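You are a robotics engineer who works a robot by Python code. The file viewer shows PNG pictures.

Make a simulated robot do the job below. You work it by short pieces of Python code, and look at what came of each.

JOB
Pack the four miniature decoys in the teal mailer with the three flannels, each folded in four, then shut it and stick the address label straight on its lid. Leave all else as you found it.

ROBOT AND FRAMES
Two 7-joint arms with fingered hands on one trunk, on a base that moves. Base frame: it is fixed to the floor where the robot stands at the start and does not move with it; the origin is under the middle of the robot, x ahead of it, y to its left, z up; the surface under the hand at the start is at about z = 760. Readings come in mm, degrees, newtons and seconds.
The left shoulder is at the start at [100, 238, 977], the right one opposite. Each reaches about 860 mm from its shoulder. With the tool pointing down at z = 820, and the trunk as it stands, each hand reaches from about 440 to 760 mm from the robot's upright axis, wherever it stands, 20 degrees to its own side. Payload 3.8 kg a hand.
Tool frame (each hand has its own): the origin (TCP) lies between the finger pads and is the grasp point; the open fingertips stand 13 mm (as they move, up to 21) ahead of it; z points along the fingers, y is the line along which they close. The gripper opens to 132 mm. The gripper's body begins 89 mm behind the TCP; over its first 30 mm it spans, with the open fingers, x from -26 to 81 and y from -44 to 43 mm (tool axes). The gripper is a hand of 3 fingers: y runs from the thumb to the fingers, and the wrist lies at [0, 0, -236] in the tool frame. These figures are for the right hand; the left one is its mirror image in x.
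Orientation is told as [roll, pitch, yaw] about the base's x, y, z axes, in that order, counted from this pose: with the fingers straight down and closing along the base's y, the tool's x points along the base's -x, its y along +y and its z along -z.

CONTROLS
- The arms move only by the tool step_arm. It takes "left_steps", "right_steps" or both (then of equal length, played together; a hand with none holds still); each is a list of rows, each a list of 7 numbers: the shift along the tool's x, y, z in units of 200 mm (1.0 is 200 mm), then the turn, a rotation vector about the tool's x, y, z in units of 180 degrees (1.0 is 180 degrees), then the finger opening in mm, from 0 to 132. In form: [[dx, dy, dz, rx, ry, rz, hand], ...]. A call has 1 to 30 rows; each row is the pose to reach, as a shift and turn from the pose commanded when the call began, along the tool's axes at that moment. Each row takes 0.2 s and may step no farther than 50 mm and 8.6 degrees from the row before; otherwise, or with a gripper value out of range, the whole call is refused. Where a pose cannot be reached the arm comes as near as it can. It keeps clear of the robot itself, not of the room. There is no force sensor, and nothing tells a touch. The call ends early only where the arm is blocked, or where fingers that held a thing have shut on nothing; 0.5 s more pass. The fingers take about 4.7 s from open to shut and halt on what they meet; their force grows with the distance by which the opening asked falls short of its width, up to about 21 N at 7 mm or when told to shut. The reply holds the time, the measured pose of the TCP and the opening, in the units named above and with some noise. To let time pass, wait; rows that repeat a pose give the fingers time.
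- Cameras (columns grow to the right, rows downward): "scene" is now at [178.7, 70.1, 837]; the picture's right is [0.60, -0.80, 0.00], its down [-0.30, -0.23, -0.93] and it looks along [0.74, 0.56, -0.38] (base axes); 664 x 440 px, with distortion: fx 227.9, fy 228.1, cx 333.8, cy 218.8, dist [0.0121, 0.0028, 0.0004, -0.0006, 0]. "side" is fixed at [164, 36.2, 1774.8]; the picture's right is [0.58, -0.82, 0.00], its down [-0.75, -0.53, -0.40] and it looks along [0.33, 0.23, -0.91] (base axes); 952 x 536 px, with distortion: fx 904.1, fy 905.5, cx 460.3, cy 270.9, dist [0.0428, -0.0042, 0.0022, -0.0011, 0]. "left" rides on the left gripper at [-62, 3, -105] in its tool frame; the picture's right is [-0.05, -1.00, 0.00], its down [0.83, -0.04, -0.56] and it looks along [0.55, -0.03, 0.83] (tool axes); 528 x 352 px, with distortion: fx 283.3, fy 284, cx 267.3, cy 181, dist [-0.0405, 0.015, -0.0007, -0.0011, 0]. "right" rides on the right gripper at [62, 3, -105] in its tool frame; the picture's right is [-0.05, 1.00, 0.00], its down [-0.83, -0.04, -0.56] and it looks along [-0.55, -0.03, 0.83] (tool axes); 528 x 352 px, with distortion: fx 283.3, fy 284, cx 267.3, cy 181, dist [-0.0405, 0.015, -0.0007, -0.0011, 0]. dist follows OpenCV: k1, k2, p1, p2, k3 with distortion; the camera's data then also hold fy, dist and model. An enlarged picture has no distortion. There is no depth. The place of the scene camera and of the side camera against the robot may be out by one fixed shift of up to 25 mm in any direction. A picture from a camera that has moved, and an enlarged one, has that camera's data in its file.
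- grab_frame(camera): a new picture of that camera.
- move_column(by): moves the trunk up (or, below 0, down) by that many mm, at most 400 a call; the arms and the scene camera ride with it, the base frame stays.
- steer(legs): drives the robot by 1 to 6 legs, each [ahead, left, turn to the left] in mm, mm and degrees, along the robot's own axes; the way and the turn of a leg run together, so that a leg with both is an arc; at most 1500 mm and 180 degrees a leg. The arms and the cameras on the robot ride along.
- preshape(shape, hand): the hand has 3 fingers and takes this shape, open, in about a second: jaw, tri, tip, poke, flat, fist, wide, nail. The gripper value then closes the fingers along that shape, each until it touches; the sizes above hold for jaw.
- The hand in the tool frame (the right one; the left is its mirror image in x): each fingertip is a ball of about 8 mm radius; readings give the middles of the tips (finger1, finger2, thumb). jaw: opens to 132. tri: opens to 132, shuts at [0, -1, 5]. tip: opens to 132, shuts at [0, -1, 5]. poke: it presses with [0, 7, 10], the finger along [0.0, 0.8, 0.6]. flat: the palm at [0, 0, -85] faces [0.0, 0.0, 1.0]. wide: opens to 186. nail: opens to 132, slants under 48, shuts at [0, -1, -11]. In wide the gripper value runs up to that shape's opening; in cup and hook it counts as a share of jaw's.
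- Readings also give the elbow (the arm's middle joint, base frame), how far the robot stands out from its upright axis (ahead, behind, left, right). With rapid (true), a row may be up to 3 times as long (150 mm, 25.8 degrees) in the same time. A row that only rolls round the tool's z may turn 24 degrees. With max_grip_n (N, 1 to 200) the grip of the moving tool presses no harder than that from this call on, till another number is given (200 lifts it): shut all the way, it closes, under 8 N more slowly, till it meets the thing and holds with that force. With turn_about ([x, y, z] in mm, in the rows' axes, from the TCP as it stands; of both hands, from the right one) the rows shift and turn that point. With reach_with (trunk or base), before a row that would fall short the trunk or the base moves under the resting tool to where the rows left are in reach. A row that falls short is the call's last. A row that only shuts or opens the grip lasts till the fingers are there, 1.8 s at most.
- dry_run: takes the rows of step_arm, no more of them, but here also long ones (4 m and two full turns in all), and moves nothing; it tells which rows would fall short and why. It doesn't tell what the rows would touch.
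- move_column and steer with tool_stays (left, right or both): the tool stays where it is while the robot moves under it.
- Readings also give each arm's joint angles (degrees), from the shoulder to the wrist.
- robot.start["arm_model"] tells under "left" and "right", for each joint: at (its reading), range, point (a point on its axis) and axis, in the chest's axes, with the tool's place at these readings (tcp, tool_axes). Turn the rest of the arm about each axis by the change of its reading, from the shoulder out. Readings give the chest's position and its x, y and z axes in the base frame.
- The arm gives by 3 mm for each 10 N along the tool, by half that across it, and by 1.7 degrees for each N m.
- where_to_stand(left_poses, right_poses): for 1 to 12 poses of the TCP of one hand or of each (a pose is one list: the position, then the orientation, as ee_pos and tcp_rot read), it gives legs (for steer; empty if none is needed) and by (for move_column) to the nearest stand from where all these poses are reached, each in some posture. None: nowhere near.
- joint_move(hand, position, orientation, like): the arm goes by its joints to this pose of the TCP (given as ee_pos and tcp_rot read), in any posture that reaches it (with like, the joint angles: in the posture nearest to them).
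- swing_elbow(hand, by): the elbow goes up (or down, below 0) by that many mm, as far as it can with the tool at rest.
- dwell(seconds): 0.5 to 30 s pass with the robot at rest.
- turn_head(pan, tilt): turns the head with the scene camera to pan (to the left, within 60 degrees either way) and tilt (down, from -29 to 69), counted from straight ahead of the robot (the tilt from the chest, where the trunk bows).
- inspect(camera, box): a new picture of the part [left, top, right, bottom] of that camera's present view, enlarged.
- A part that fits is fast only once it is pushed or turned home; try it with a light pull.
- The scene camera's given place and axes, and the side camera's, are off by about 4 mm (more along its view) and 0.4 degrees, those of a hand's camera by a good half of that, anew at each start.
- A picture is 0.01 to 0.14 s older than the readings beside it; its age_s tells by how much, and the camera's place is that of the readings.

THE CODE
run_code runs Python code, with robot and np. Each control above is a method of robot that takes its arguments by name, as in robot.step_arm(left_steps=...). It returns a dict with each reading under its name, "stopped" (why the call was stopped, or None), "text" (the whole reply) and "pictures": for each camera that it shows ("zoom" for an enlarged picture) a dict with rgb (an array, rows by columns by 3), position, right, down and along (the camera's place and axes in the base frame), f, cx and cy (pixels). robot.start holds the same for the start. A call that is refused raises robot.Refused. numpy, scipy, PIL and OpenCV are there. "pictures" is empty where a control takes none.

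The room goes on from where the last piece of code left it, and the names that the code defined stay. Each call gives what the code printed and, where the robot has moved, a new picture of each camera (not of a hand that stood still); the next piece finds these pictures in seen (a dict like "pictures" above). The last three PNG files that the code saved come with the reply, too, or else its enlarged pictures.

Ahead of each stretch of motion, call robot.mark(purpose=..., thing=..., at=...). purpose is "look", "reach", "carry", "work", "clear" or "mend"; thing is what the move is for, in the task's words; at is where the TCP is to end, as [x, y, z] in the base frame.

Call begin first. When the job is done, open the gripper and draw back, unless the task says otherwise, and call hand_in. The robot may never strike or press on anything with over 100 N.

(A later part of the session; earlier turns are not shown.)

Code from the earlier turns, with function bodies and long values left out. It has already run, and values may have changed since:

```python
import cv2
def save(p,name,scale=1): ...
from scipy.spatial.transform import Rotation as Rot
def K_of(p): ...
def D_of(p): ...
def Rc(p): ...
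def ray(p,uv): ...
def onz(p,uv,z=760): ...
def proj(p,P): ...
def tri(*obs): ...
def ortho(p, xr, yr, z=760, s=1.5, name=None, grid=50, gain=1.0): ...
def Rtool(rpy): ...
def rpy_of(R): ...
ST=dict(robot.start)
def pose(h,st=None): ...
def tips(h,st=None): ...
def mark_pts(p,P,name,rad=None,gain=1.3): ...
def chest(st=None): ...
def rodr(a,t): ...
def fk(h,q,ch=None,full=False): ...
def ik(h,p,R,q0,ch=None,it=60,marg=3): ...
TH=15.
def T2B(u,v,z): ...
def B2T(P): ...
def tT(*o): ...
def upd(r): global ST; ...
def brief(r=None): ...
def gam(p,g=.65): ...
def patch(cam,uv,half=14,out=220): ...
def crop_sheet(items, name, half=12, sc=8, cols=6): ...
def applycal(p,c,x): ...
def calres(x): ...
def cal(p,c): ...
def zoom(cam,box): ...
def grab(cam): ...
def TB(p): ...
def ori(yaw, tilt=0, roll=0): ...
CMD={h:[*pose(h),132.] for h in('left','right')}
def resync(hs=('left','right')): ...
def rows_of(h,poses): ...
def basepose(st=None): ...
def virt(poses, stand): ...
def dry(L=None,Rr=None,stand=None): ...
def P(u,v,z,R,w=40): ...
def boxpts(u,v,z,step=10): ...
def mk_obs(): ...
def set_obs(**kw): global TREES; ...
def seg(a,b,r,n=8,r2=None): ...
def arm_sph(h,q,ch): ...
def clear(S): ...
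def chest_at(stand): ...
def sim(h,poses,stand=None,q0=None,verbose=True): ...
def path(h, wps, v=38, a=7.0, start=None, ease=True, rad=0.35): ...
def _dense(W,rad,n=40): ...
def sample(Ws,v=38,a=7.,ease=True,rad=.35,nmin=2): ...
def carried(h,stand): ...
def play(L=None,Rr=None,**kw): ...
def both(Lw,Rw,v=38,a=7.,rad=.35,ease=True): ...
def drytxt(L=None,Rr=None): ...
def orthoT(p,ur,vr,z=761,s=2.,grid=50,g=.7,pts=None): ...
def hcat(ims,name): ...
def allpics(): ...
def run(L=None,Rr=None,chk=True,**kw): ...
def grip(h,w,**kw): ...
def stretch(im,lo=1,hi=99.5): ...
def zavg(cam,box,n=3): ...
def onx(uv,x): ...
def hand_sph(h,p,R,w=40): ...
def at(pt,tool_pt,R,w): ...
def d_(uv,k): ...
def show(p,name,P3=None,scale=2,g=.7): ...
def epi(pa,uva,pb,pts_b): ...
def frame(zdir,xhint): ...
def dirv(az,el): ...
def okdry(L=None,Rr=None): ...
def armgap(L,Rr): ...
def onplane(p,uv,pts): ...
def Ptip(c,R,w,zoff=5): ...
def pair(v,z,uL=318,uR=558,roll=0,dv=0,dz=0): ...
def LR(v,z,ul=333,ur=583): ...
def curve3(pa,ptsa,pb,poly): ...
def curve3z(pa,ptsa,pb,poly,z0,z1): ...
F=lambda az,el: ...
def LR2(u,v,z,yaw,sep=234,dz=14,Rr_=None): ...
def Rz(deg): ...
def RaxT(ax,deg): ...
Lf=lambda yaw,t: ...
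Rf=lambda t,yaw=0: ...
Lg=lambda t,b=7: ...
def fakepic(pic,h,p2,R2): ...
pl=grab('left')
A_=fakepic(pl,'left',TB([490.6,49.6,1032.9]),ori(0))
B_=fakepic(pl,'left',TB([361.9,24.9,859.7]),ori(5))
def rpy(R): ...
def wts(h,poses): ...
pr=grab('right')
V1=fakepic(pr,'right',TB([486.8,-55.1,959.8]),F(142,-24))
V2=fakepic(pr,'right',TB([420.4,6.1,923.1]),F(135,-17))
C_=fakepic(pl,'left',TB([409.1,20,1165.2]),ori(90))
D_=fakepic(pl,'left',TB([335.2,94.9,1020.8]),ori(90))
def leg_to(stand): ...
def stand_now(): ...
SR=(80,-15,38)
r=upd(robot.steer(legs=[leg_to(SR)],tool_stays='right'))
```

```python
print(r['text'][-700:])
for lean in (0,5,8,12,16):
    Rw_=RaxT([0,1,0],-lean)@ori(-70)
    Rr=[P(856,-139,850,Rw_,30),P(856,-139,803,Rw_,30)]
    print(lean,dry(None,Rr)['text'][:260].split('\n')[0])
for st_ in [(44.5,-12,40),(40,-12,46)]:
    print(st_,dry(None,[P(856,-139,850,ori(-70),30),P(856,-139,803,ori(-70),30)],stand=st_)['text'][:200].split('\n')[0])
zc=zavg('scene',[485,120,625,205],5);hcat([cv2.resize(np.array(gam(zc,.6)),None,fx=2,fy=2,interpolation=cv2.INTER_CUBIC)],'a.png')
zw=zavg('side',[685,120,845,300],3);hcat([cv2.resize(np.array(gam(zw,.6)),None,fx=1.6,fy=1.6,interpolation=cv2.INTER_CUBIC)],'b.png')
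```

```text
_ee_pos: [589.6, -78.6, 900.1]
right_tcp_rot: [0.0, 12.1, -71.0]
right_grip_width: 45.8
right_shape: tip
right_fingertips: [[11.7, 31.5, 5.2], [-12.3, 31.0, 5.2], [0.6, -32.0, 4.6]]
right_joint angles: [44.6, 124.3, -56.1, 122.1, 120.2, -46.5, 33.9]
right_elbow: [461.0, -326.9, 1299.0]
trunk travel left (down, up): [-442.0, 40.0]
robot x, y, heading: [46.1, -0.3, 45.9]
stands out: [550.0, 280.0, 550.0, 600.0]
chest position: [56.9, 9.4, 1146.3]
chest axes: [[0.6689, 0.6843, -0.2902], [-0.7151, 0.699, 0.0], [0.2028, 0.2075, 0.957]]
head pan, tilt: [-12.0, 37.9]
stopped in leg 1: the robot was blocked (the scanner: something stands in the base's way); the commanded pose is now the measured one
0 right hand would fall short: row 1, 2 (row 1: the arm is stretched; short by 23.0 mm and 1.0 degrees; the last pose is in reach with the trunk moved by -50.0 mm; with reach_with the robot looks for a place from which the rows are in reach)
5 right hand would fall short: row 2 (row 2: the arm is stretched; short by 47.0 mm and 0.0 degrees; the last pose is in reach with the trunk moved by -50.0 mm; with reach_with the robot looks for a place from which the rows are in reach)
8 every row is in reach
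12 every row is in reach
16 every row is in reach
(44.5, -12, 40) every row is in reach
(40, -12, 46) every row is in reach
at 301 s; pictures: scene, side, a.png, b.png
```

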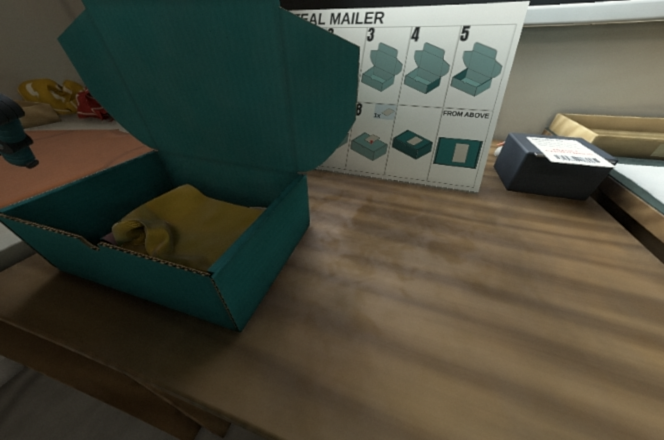

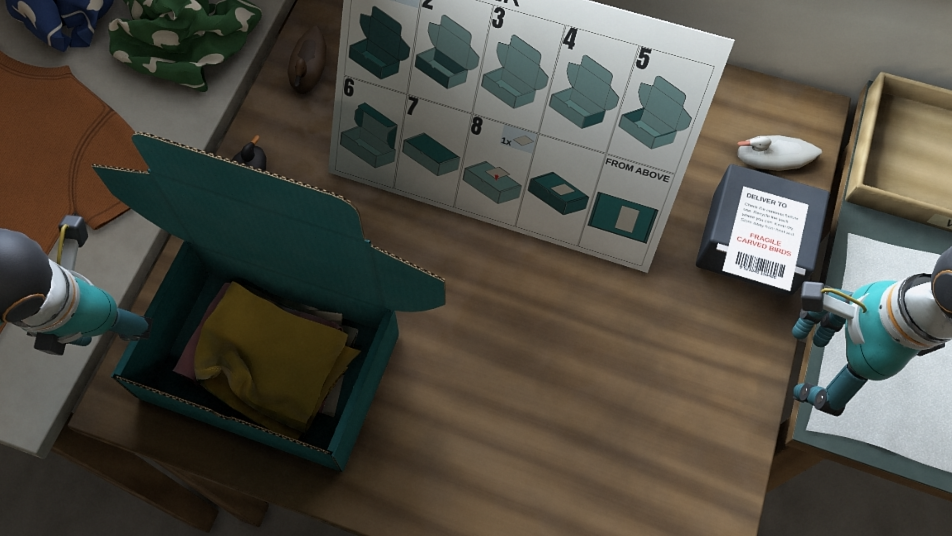

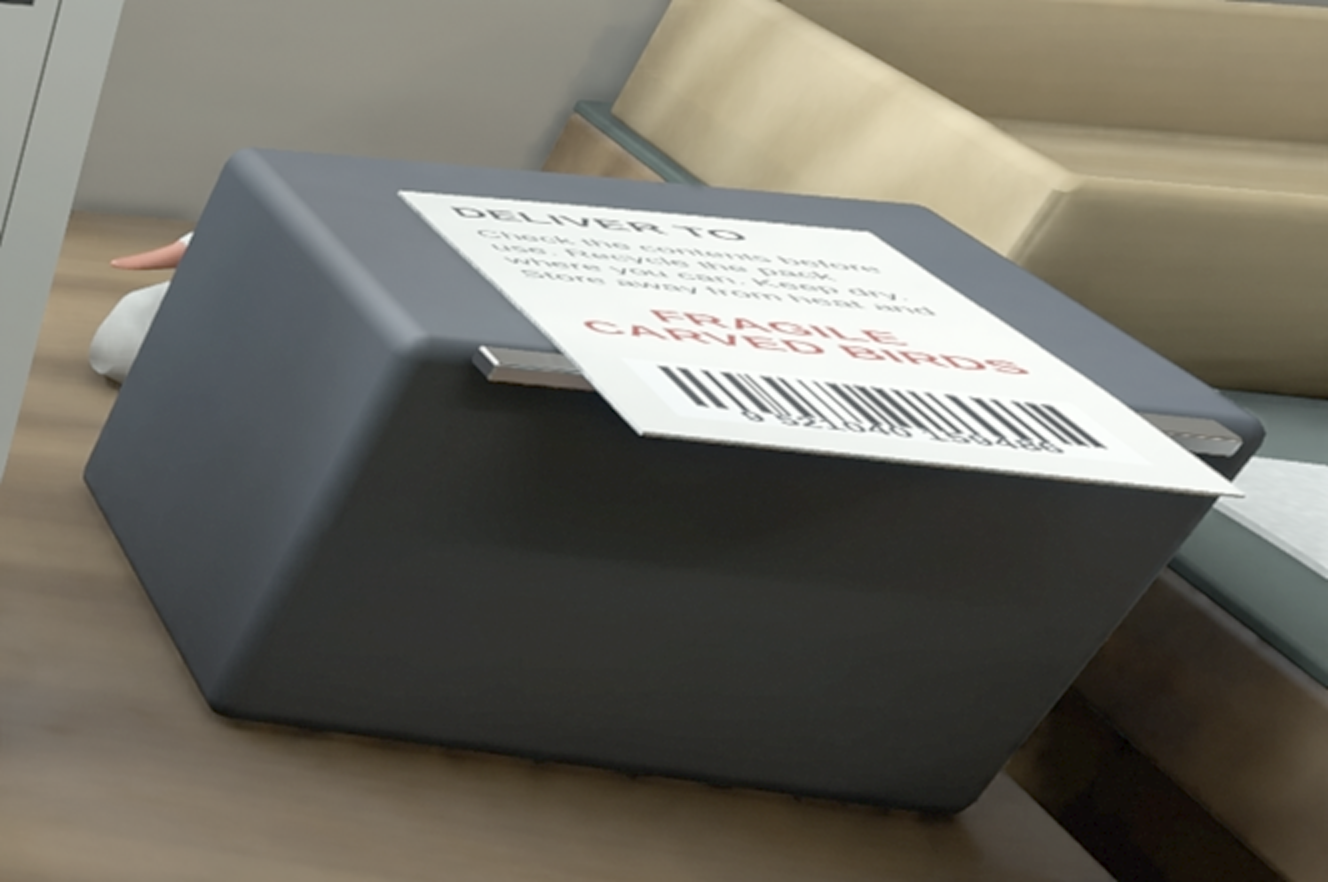

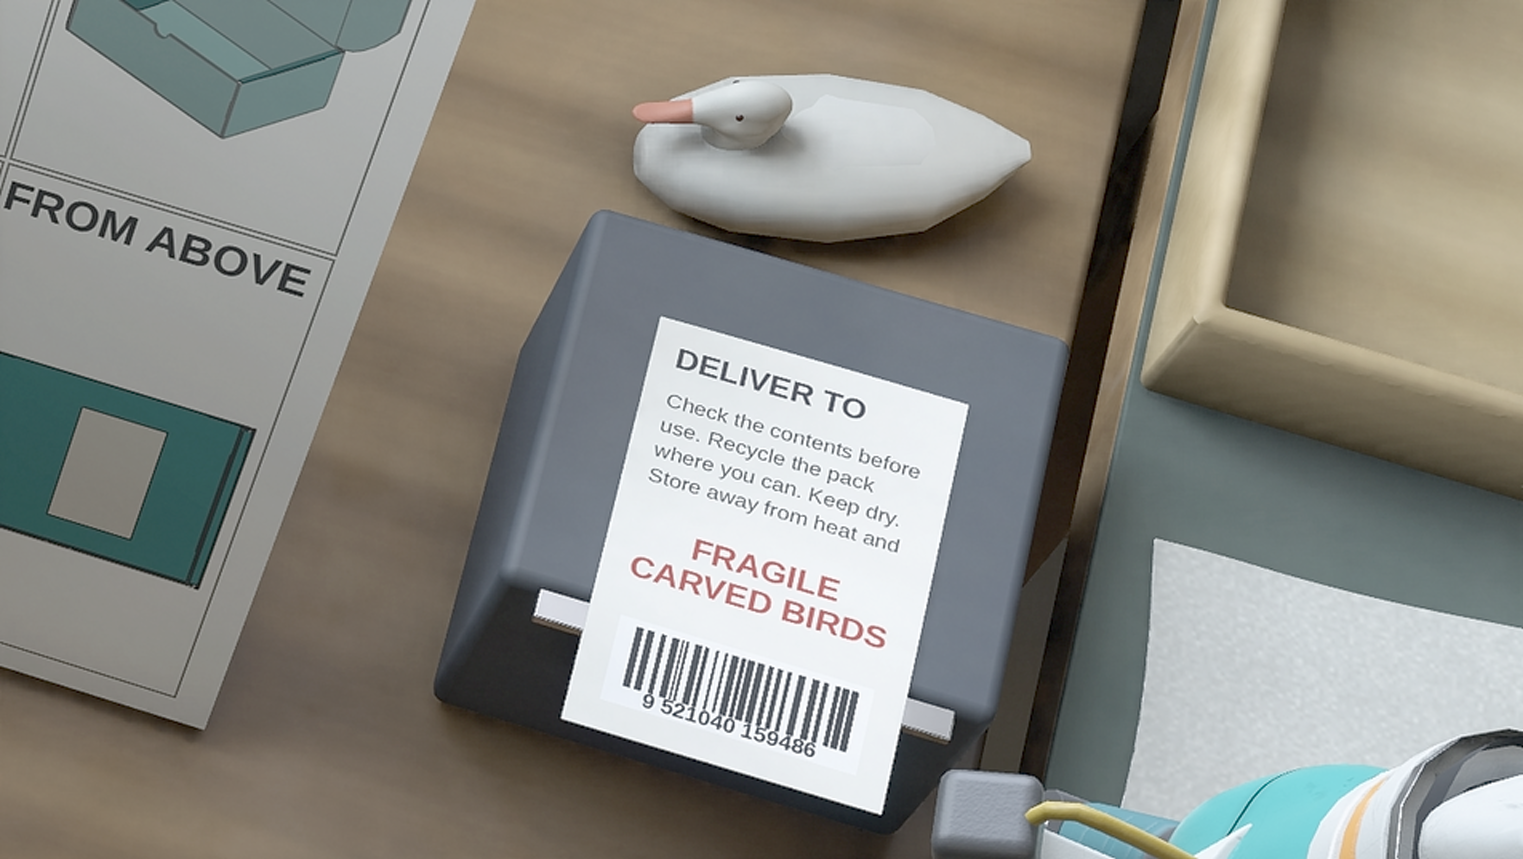

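```python
h2=lambda x,y:(x/2,y/2); s16=lambda x,y:(x/1.6,y/1.6)
def T3(*o):
    X,e=tri(*o); return B2T(X).round(1),e
for nm,a,b in [('bill tip',(112,264),(634,112)),('lab FL',(398,191),(660,317)),('lab FR',(868,232),(968,404)),('lab NL',(640,434),(562,718)),('lab NR',(1243,495),(881,814)),
               ('pr top FL',(242,150),(602,212)),('pr top FR',(922,205),(1064,342)),('pr top NL',(415,345),(508,572)),('pr bot NL',(215,712),(437,695)),('pr bot FL',(85,478),(519,355)),('bar L',(480,347),(541,590))]:
    print(nm,T3((zc,h2(*a)),(zw,s16(*b))))
for z in (795,800,805): print(z,[B2T(onz(zw,s16(*uv),z)).round(1).tolist() for uv in [(745,110),(792,105),(693,111),(738,100)]])
for z in (770,775,780): print(z,[B2T(onz(zw,s16(*uv),z)).round(1).tolist() for uv in [(634,158),(1030,152),(828,74),(828,242)]])
print('breast',T3((zc,h2(89,350)),(zw,s16(634,160))))
```

```text
bill tip (array([ 851.3, -114.5,  789. ]), [0.3, 0.3])
lab FL (array([ 763.3, -128.5,  835.5]), [0.3, 0.3])
lab FR (array([ 765.5, -204.5,  835.6]), [0.2, 0.2])
lab NL (array([ 650.5, -131.7,  833.9]), [0.4, 0.4])
lab NR (array([ 652. , -207.3,  834.6]), [0.4, 0.4])
pr top FL (array([ 788.7, -108.5,  833.6]), [0.2, 0.2])
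pr top FR (array([ 791.3, -223.5,  834.5]), [0.0, 0.0])
pr top NL (array([ 683.9, -110.8,  832.8]), [0.1, 0.1])
pr bot NL (array([ 683.8, -110.8,  760.9]), [0.2, 0.2])
pr bot FL (array([ 786.1, -106.8,  762.5]), [0.1, 0.1])
bar L (array([ 681.1, -118.9,  834.4]), [0.4, 0.4])
795 [[857.7, -141.2, 795.0], [863.4, -152.5, 795.0], [852.6, -128.5, 795.0], [860.0, -138.8, 795.0]]
800 [[854.1, -140.5, 800.0], [859.8, -151.7, 800.0], [849.1, -127.9, 800.0], [856.4, -138.1, 800.0]]
805 [[850.5, -139.8, 805.0], [856.2, -150.9, 805.0], [845.5, -127.2, 805.0], [852.9, -137.4, 805.0]]
770 [[850.5, -120.4, 770.0], [889.1, -219.4, 770.0], [894.5, -163.4, 770.0], [843.0, -174.6, 770.0]]
775 [[847.1, -119.8, 775.0], [885.4, -218.3, 775.0], [890.8, -162.6, 775.0], [839.6, -173.7, 775.0]]
780 [[843.6, -119.2, 780.0], [881.8, -217.1, 780.0], [887.1, -161.8, 780.0], [836.2, -172.8, 780.0]]
breast (array([ 852.2, -119.4,  767.7]), [1.6, 1.6])
at 301 s; pictures: none, as the robot has not moved
```

```python
def boxpts(u0,u1,v0,v1,z0,z1,s=5):
    g=np.array(np.meshgrid(np.linspace(u0,u1,int((u1-u0)/s)+2),np.linspace(v0,v1,int((v1-v0)/s)+2),np.linspace(z0,z1,int((z1-z0)/s)+2))).reshape(3,-1).T
    return g
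set_obs(printer=np.vstack([boxpts(683,791,-224,-108,760,835),boxpts(651,683,-207,-130,834,835)]))
Rw_=RaxT([0,1,0],-9)@ori(-71)
Rr=path('right',[P(690,-205,905,RaxT([0,1,0],-6)@ori(-76),34),P(835,-170,895,Rw_,30),P(857,-145,852,Rw_,30)],v=36)
sim('right',Rr+[P(858,-141,825,Rw_,30),P(858,-141,800,Rw_,30)])
robot.mark(purpose='reach',thing='white decoy',at=TB([858,-141,800]).round().tolist())
r=run(None,Rr)
pr=grab('right');zr=zavg('right',[160,10,380,260],3)
hcat([cv2.resize(np.array(gam(zr,.9)),None,fx=2,fy=2,interpolation=cv2.INTER_CUBIC)],'a.png')
```

```text
right ikerr 0.2 head 368 qend [ 78.  52. -49.  25.  73. -74.  -1.] {'hcard': (29, 8), 'hprinter': (4, 12)}
right ikerr 0.2 head 387 qend [ 79.  59. -49.  35.  73. -80.   3.] {'hcard': (29, 8), 'hprinter': (29, 10)}
right at [ 857.2 -145.3  851.5] err [ 0.2 -0.3 -0.5] ang 0.2 w 30.7 q [79, 59, -50, 34, 75, -79, 3] elb [ 534. -228. 1104.]
at 304 s; pictures: scene, right, side, a.png
```

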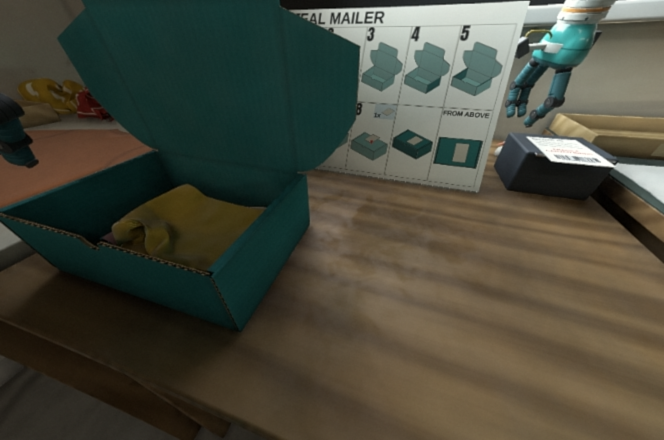

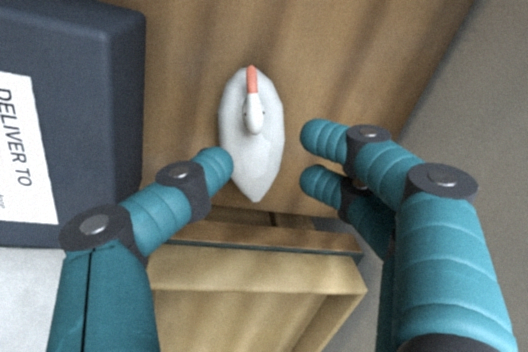

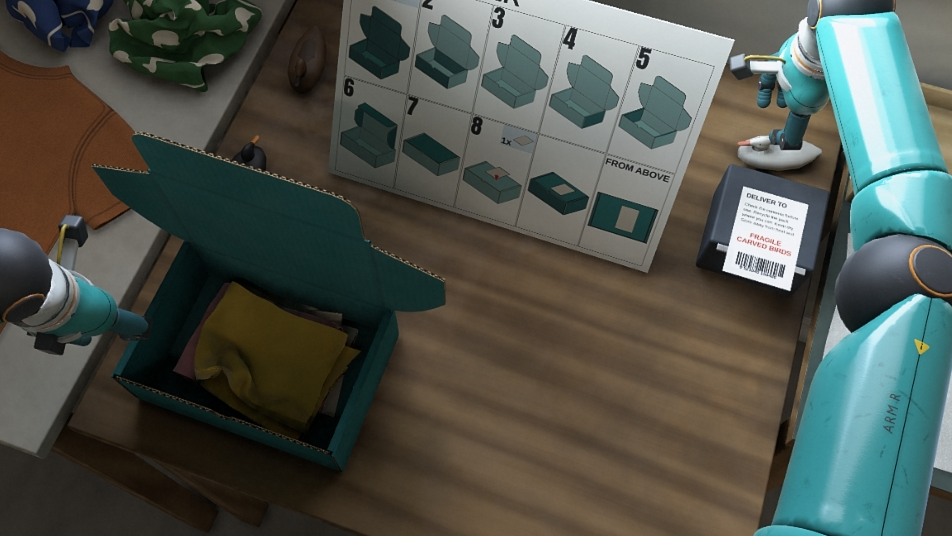

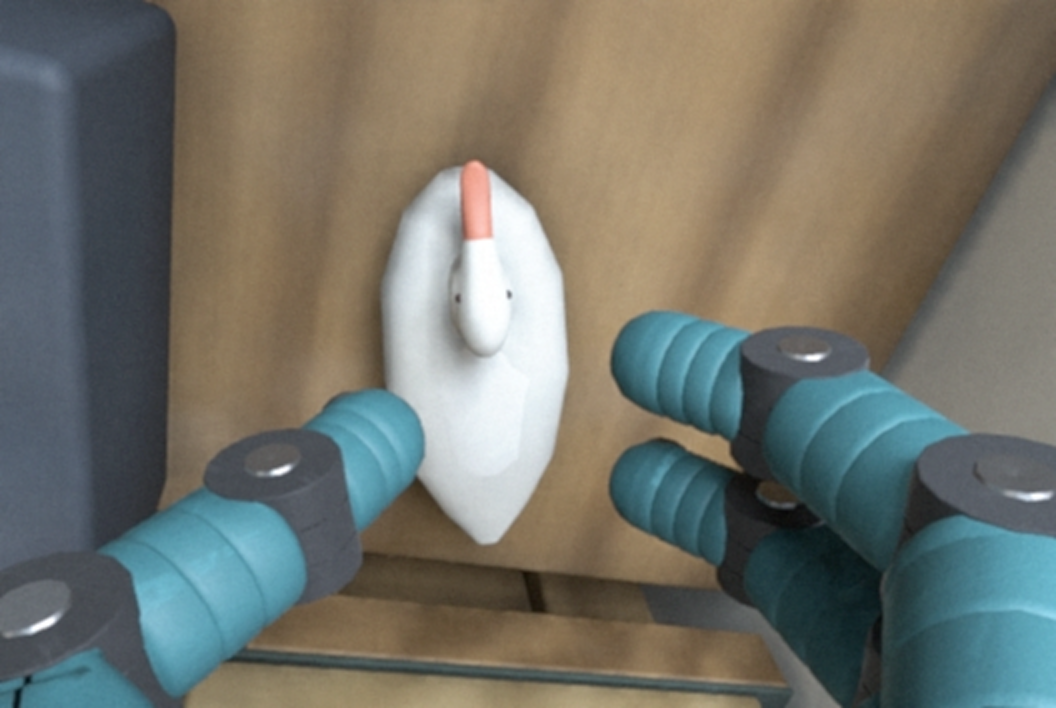

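```python
for nm,a,b in [('bill tip',(475,162),(634,112)),('eye near',(458,298),(739,118)),('eye far',(510,294),(738,81)),('tail',(486,544),(1030,152)),('head back',(485,355),(792,105)),('near side',(384,372),(828,242)),('far side',(568,368),(828,74))]:
    print(nm,T3((zr,h2(*a)),(zw,s16(*b))))
for z in (768,772,776): print(z,[B2T(onz(zr,h2(*uv),z)).round(1).tolist() for uv in [(381,300),(564,275),(384,372),(568,368),(465,166)]])
for z in (792,796,800): print(z,[B2T(onz(zr,h2(*uv),z)).round(1).tolist() for uv in [(455,305),(511,305),(485,355),(478,240)]])
print('printer back',[B2T(onz(zr,h2(*uv),834)).round(1).tolist() for uv in [(75,100),(88,500)]],[B2T(onz(zr,h2(*uv),761)).round(1).tolist() for uv in [(175,50),(166,470)]])
```

```text
bill tip (array([ 850.5, -116.4,  790.9]), [1.8, 1.8])
eye near (array([ 851.8, -141. ,  800.6]), [1.6, 1.6])
eye far (array([ 861.9, -137.8,  801.6]), [1.3, 1.3])
tail (array([ 879.9, -216.8,  784. ]), [1.0, 1.0])
head back (array([ 860.6, -152.7,  800.3]), [1.3, 1.3])
near side (array([ 843.7, -175.8,  770.8]), [1.6, 1.6])
far side (array([ 887.5, -162. ,  779.8]), [0.3, 0.3])
768 [[840.5, -159.8, 768.0], [882.8, -143.4, 768.0], [844.9, -178.9, 768.0], [892.1, -167.6, 768.0], [852.7, -124.5, 768.0]]
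772 [[840.1, -158.1, 772.0], [881.5, -142.1, 772.0], [844.4, -176.8, 772.0], [890.6, -165.8, 772.0], [852.1, -123.6, 772.0]]
776 [[839.8, -156.5, 776.0], [880.3, -140.8, 776.0], [844.0, -174.8, 776.0], [889.1, -164.0, 776.0], [851.4, -122.7, 776.0]]
792 [[853.9, -147.6, 792.0], [865.8, -144.9, 792.0], [863.4, -157.7, 792.0], [855.1, -132.7, 792.0]]
796 [[853.2, -146.0, 796.0], [864.8, -143.4, 796.0], [862.4, -155.9, 796.0], [854.4, -131.5, 796.0]]
800 [[852.4, -144.4, 800.0], [863.8, -141.8, 800.0], [861.4, -154.0, 800.0], [853.6, -130.3, 800.0]]
printer back [[791.6, -114.7, 834.0], [792.6, -179.9, 834.0]] [[790.5, -118.7, 761.0], [793.2, -224.5, 761.0]]
at 304 s; pictures: none, as the robot has not moved
```

```python
Rw_=RaxT([0,1,0],-9)@ori(-73)
cw=np.array([858.3,-143,797.])
Rr=path('right',[Ptip(cw+[0,0,22],Rw_,28),Ptip(cw,Rw_,28)],v=16)
r=run(None,Rr)
grip('right',0,max_grip_n=10)
zr=zavg('right',[160,60,380,260],2)
hcat([cv2.resize(np.array(gam(zr,.9)),None,fx=2,fy=2,interpolation=cv2.INTER_CUBIC)],'a.png')
```

```text
right ikerr 0.3 head 372 qend [ 78.  54. -50.  27.  74. -74.   2.] {'hcard': (41, 0), 'hprinter': (4, 4)}
right at [ 857.3 -143.6  801.7] err [-0.3 -0.6 -0.2] ang 0.3 w 28.2 q [78, 53, -50, 26, 74, -74, 1] elb [ 532. -206. 1082.]
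right grip 5.6 [[12.0, 7.5, 3.9], [-12.2, 10.1, 4.5], [0.1, -9.5, 2.8]] err [-0.1 -0.7  0.7] t 307.6 None
at 308 s; pictures: scene, right, side, a.png
```

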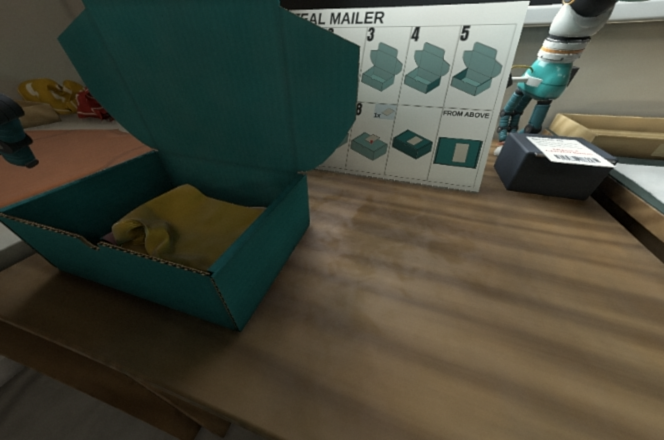

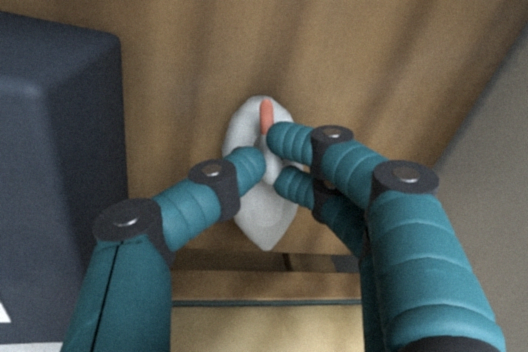

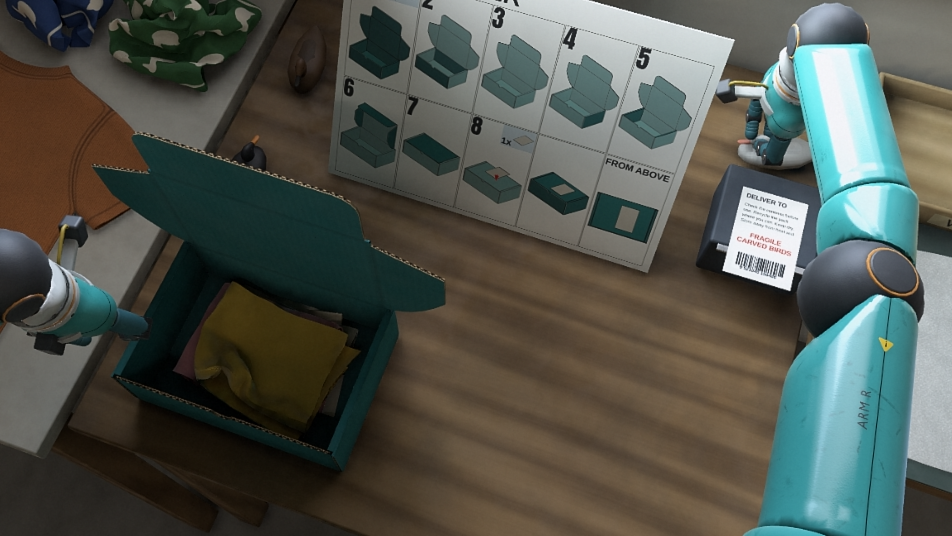

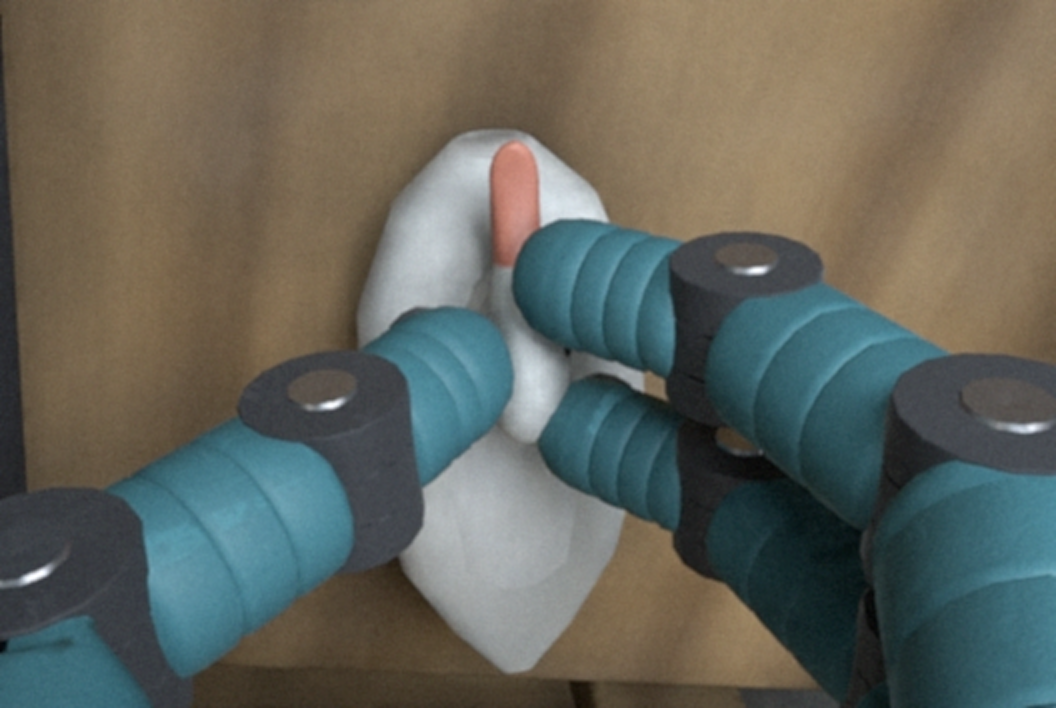

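```python
robot.mark(purpose='carry',thing='white decoy',at=TB([356,252,835]).round().tolist())
Rr=path('right',[P(857,-144,830,Rw_,0),P(852,-155,900,Rw_,0)],v=22)
r=run(None,Rr)
zr2=zavg('right',[160,60,380,260],2)
hcat([gam(zr,.9),gam(zr2,.9)],'a.png')
```

```text
right ikerr 0.3 head 376 qend [ 80.  64. -48.  42.  75. -85.   8.] {'hcard': (23, 5), 'hprinter': (13, 0)}
STOPPED stopped in row 5 (right hand): the held thing left the tool; the commanded pose is now the measured one
t: 309.0
left_ee_pos: [208.1, 525.9, 895.0]
left_tcp_rot: [3.3, -10.2, 28.2]
left_grip_width: 25.0
left_shape: tip
left_fingertips: [[-11.6, 20.9, 4.1], [11.3, 20.5, 6.1], [0.1, -21.5, 3.9]]
left_joint angles: [109.9, 76.8, -101.2, 114.1, -92.8, 62.4, -45.9]
left_elbow: [-100.1, 519.8, 1236.1]
right_ee_pos: [863.6, 71.8, 889.1]
right_tcp_rot: [8.6, -2.7, -58.2]
right_grip_width: 0.0
right_shape: tip
right_fingertips: [[12.5, 3.6, 4.2], [-11.3, 3.7, 2.5], [0.0, -4.3, 2.4]]
right_joint angles: [79.3, 62.9, -47.1, 40.9, 73.5, -84.0, 7.2]
right_elbow: [579.1, -102.8, 1118.0]
right joints allow a turn about the tool's z of: [170.0, -180.0]
trunk travel left (down, up): [-442.0, 40.0]
robot x, y, heading: [46.1, -0.3, 45.9]
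stands out: [670.0, 280.0, 550.0, 560.0]
chest position: [57.1, 9.5, 1146.0]
chest axes: [[0.6687, 0.6841, -0.2912], [-0.7151, 0.699, 0.0001], [0.2036, 0.2082, 0.9567]]
head pan, tilt: [-12.0, 37.9]
stopped in row 5 (right hand): the held thing left the tool; the commanded pose is now the measured one
right at [ 852.8 -154.2  889.1] err [0. 0. 0.] ang 0.0 w 0.0 q [79, 63, -47, 41, 74, -84, 7] elb [ 533. -249. 1118.]
at 309 s; pictures: scene, right, side, a.png
```

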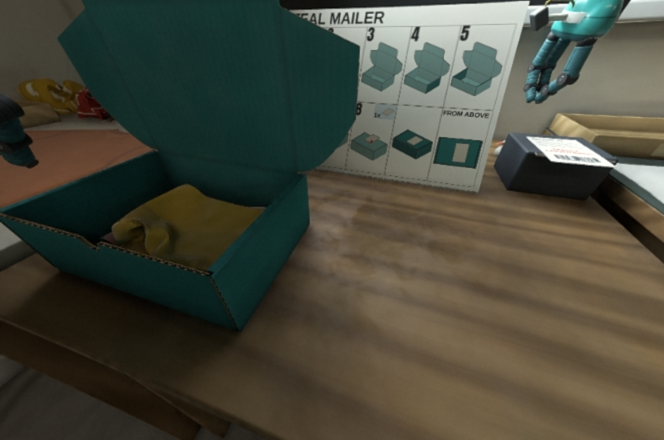

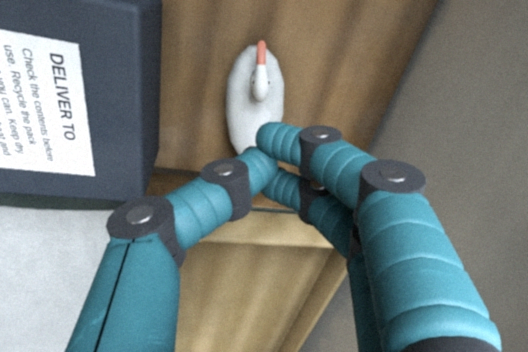

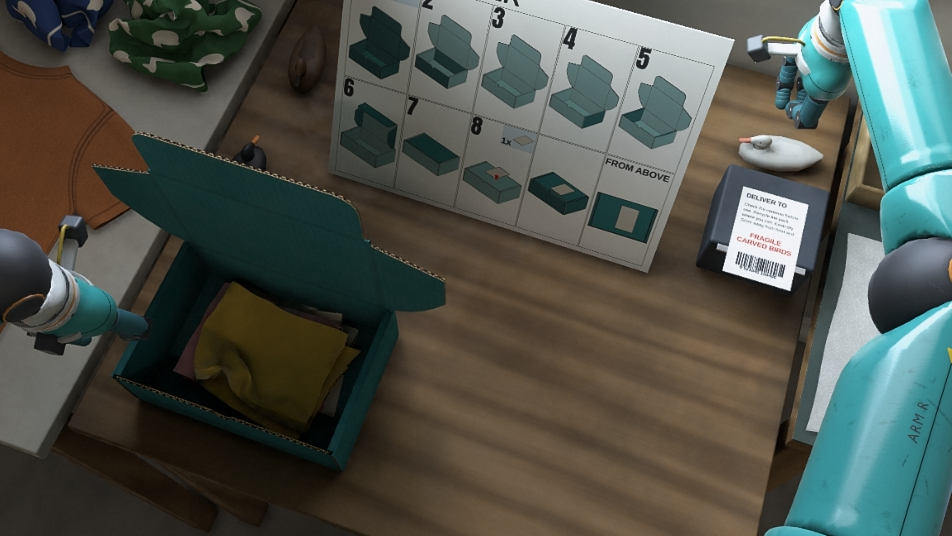

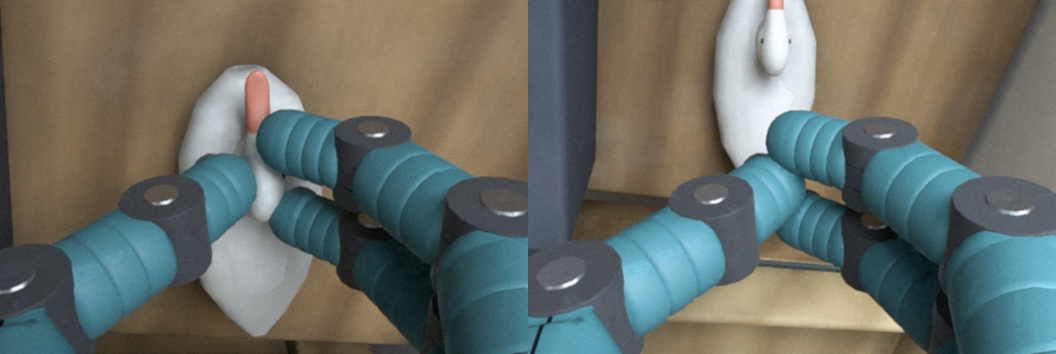

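```python
zr=zavg('right',[180,25,340,175],4);zw2=zavg('side',[720,115,840,185],3)
hcat([cv2.resize(np.array(gam(zr,.9)),None,fx=2,fy=2,interpolation=cv2.INTER_CUBIC)],'a.png');hcat([gam(zw2,.8)],'b.png')
for lean in (9,11,13):
    Rw_=RaxT([0,1,0],-lean)@ori(-74)
    Rr=[P(865,-168,830,Rw_,60),P(865,-168,779,Rw_,60)]
    print(lean,dry(None,Rr)['text'][:160].split('\n')[0]);sim('right',Rr)
```

```text
9 right hand would fall short: row 2 (row 2: the arm is stretched; short by 16.0 mm and 0.0 degrees; the last pose is in reach with the trunk moved by -150.0 mm; 
right ikerr 3.4 head 352 qend [ 81.  48. -51.   8.  76. -69.  -9.] {'hprinter': (4, 1)}
11 every row is in reach
right ikerr 0.2 head 369 qend [ 75.  52. -47.  22.  73. -69.  -2.] {'hprinter': (3, 1)}
13 every row is in reach
right ikerr 0.2 head 380 qend [ 72.  56. -47.  31.  72. -68.   4.] {'hprinter': (2, 1)}
at 309 s; pictures: scene, side, a.png, b.png
```

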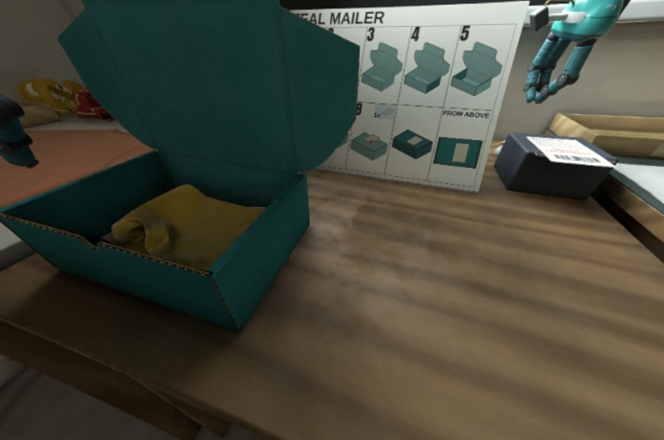

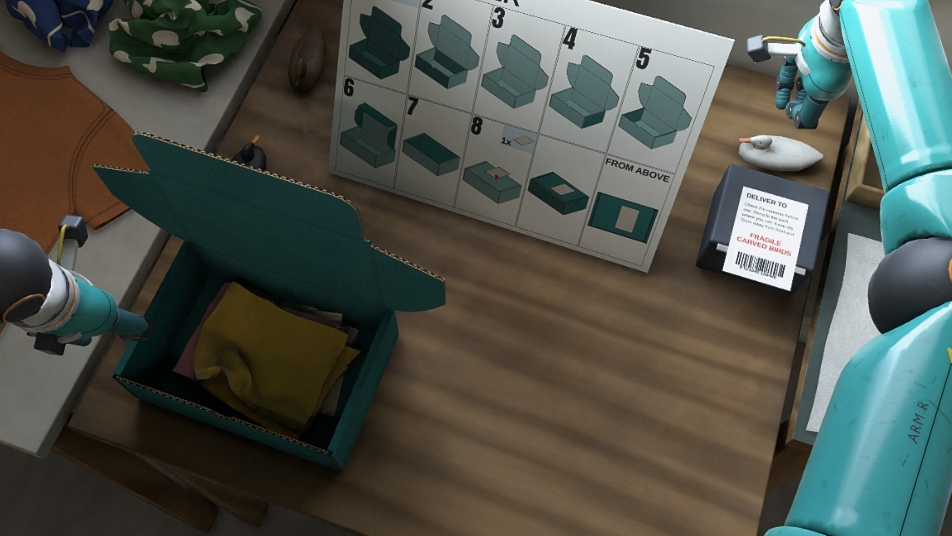

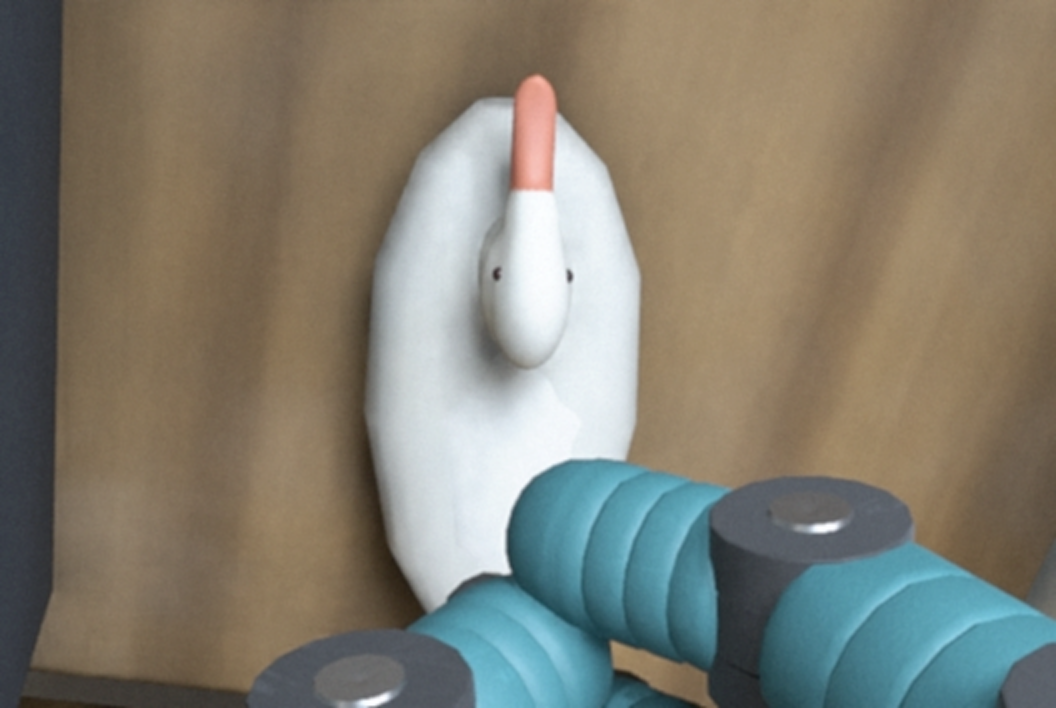

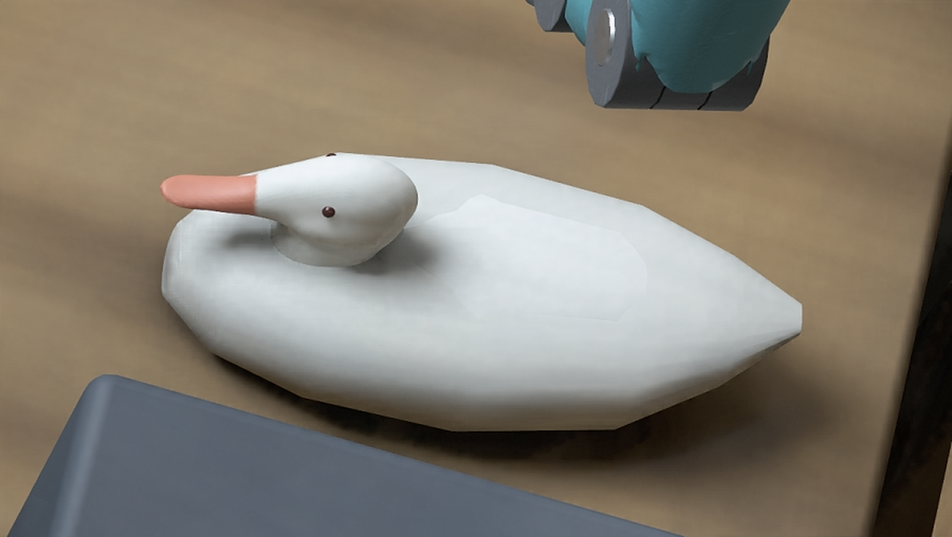

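```python
for nm,a,b in [('bill',(537,75),(161,188)),('eye n',(497,273),(328,212)),('eye f',(570,275),(330,155)),('near',(366,412),(455,431)),('far',(637,418),(490,164))]:
    print(nm,T3((zr,h2(*a)),(zw2,b)))
print('tail',B2T(onz(zw2,(802,320),783)).round(1))
for z in (770,773): print(z,[B2T(onz(zr,h2(*uv),z)).round(1).tolist() for uv in [(373,270),(640,270),(366,412),(637,418),(392,555),(500,97)]])
```

```text
bill (array([ 856.6, -116.1,  789.8]), [1.9, 1.9])
eye n (array([ 855.1, -141.1,  799.7]), [1.8, 1.8])
eye f (array([ 865.3, -139. ,  800.5]), [1.8, 1.8])
near (array([ 842.7, -175.4,  770.7]), [3.0, 3.0])
far (array([ 887.8, -166.4,  779.5]), [0.9, 0.9])
tail [ 872.9 -219.3  783. ]
770 [[840.9, -154.6, 770.0], [884.4, -145.4, 770.0], [843.9, -178.7, 770.0], [891.3, -170.6, 770.0], [853.2, -205.2, 770.0], [855.4, -124.8, 770.0]]
773 [[840.7, -153.7, 773.0], [883.5, -144.7, 773.0], [843.6, -177.5, 773.0], [890.4, -169.5, 773.0], [852.8, -203.7, 773.0], [854.9, -124.4, 773.0]]
at 309 s; pictures: none, as the robot has not moved
```

```python
SR=(41,-12,47)
for lean in (0,3,5):
    Rw_=RaxT([0,1,0],-lean)@ori(-81)
    print(lean,dry(None,[P(865,-165,830,Rw_,60),P(865,-165,779,Rw_,60)],stand=SR)['text'][:90].split('\n')[0])
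print(leg_to(SR),B2T(carried('left',SR)[0]))
robot.mark(purpose='mend',thing='white decoy (take it by the body)',at=TB([865,-165,779]).round().tolist())
r=upd(robot.steer(legs=[leg_to(SR)],tool_stays='right'));resync();brief();print(stand_now())
for lean in (0,2,4,6):
    Rw_=RaxT([0,1,0],-lean)@ori(-81)
    print(lean,dry(None,[P(865,-165,830,Rw_,60),P(865,-165,779,Rw_,60)])['text'][:90].split('\n')[0])
```

```text
0 right hand would fall short: row 2 (row 2: the arm is stretched; short by 9.0 mm and 0.0 d
3 every row is in reach
5 every row is in reach
[-2.553492667640167, 2.3496339771195816, 16.1] [192.86845117 517.21301339 895.1       ]
left T [194.6 516.3 895.2] rot [3.3, -10.3, 44.0] w 25.0 tip q [109.9, 76.8, -101.2, 114.1, -92.8, 62.4, -45.9] elbT [-113.  505. 1236.]
right T [ 851.7 -157.1  889.4] rot [8.6, -2.7, -58.4] w 0.0 tip q [46.7, 90.7, -35.2, 61.0, 90.6, -76.7, 14.1] elbT [ 544. -280. 1149.]
t 311.9 base [44.3, -0.7, 61.7] chest [50.6, 11.1, 1146.1] [0.4562, 0.841, -0.2909] stopped None
(np.float64(42.6), np.float64(-12.1), 46.7)
0 right hand would fall short: row 2 (row 2: the arm is stretched; short by 8.0 mm and 0.0 d
2 every row is in reach
4 every row is in reach
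6 every row is in reach
at 312 s; pictures: scene, right, left, side
```

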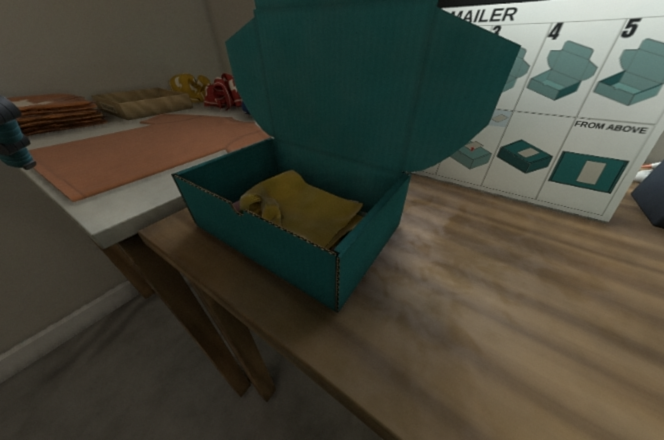

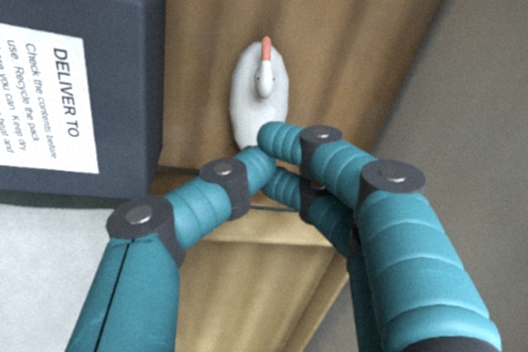

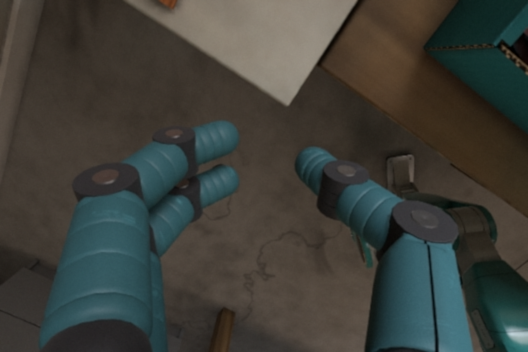

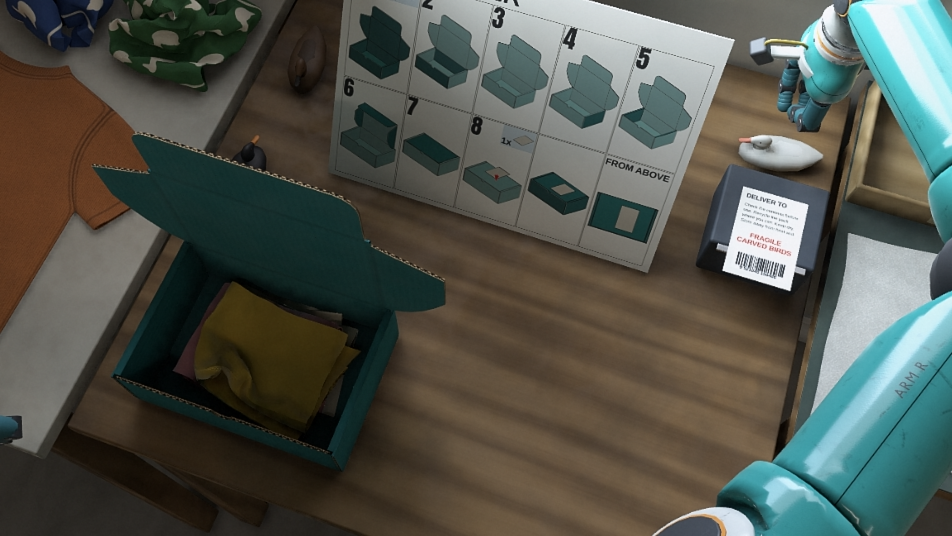

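```python
Rw_=RaxT([0,1,0],-3.5)@ori(-81)
Rr=path('right',[P(864,-165,820,Rw_,62)],v=9,a=2)
print(len(Rr));r=run(None,Rr,max_grip_n=15)
zr=zavg('right',[130,30,400,260],3)
hcat([cv2.resize(np.array(gam(zr,.9)),None,fx=2,fy=2,interpolation=cv2.INTER_CUBIC)],'a.png')
```

```text
10
right ikerr 0.3 head 443 qend [ 54.  78. -39.  39.  87. -79.   9.] {'hcard': (30, 0), 'hprinter': (13, 9)}
right at [ 864.5 -165.1  820.2] err [ 0.5 -0.1  0.2] ang 0.3 w 61.8 q [54, 78, -38, 39, 86, -79, 9] elb [ 560. -229. 1098.]
at 314 s; pictures: scene, right, side, a.png
```

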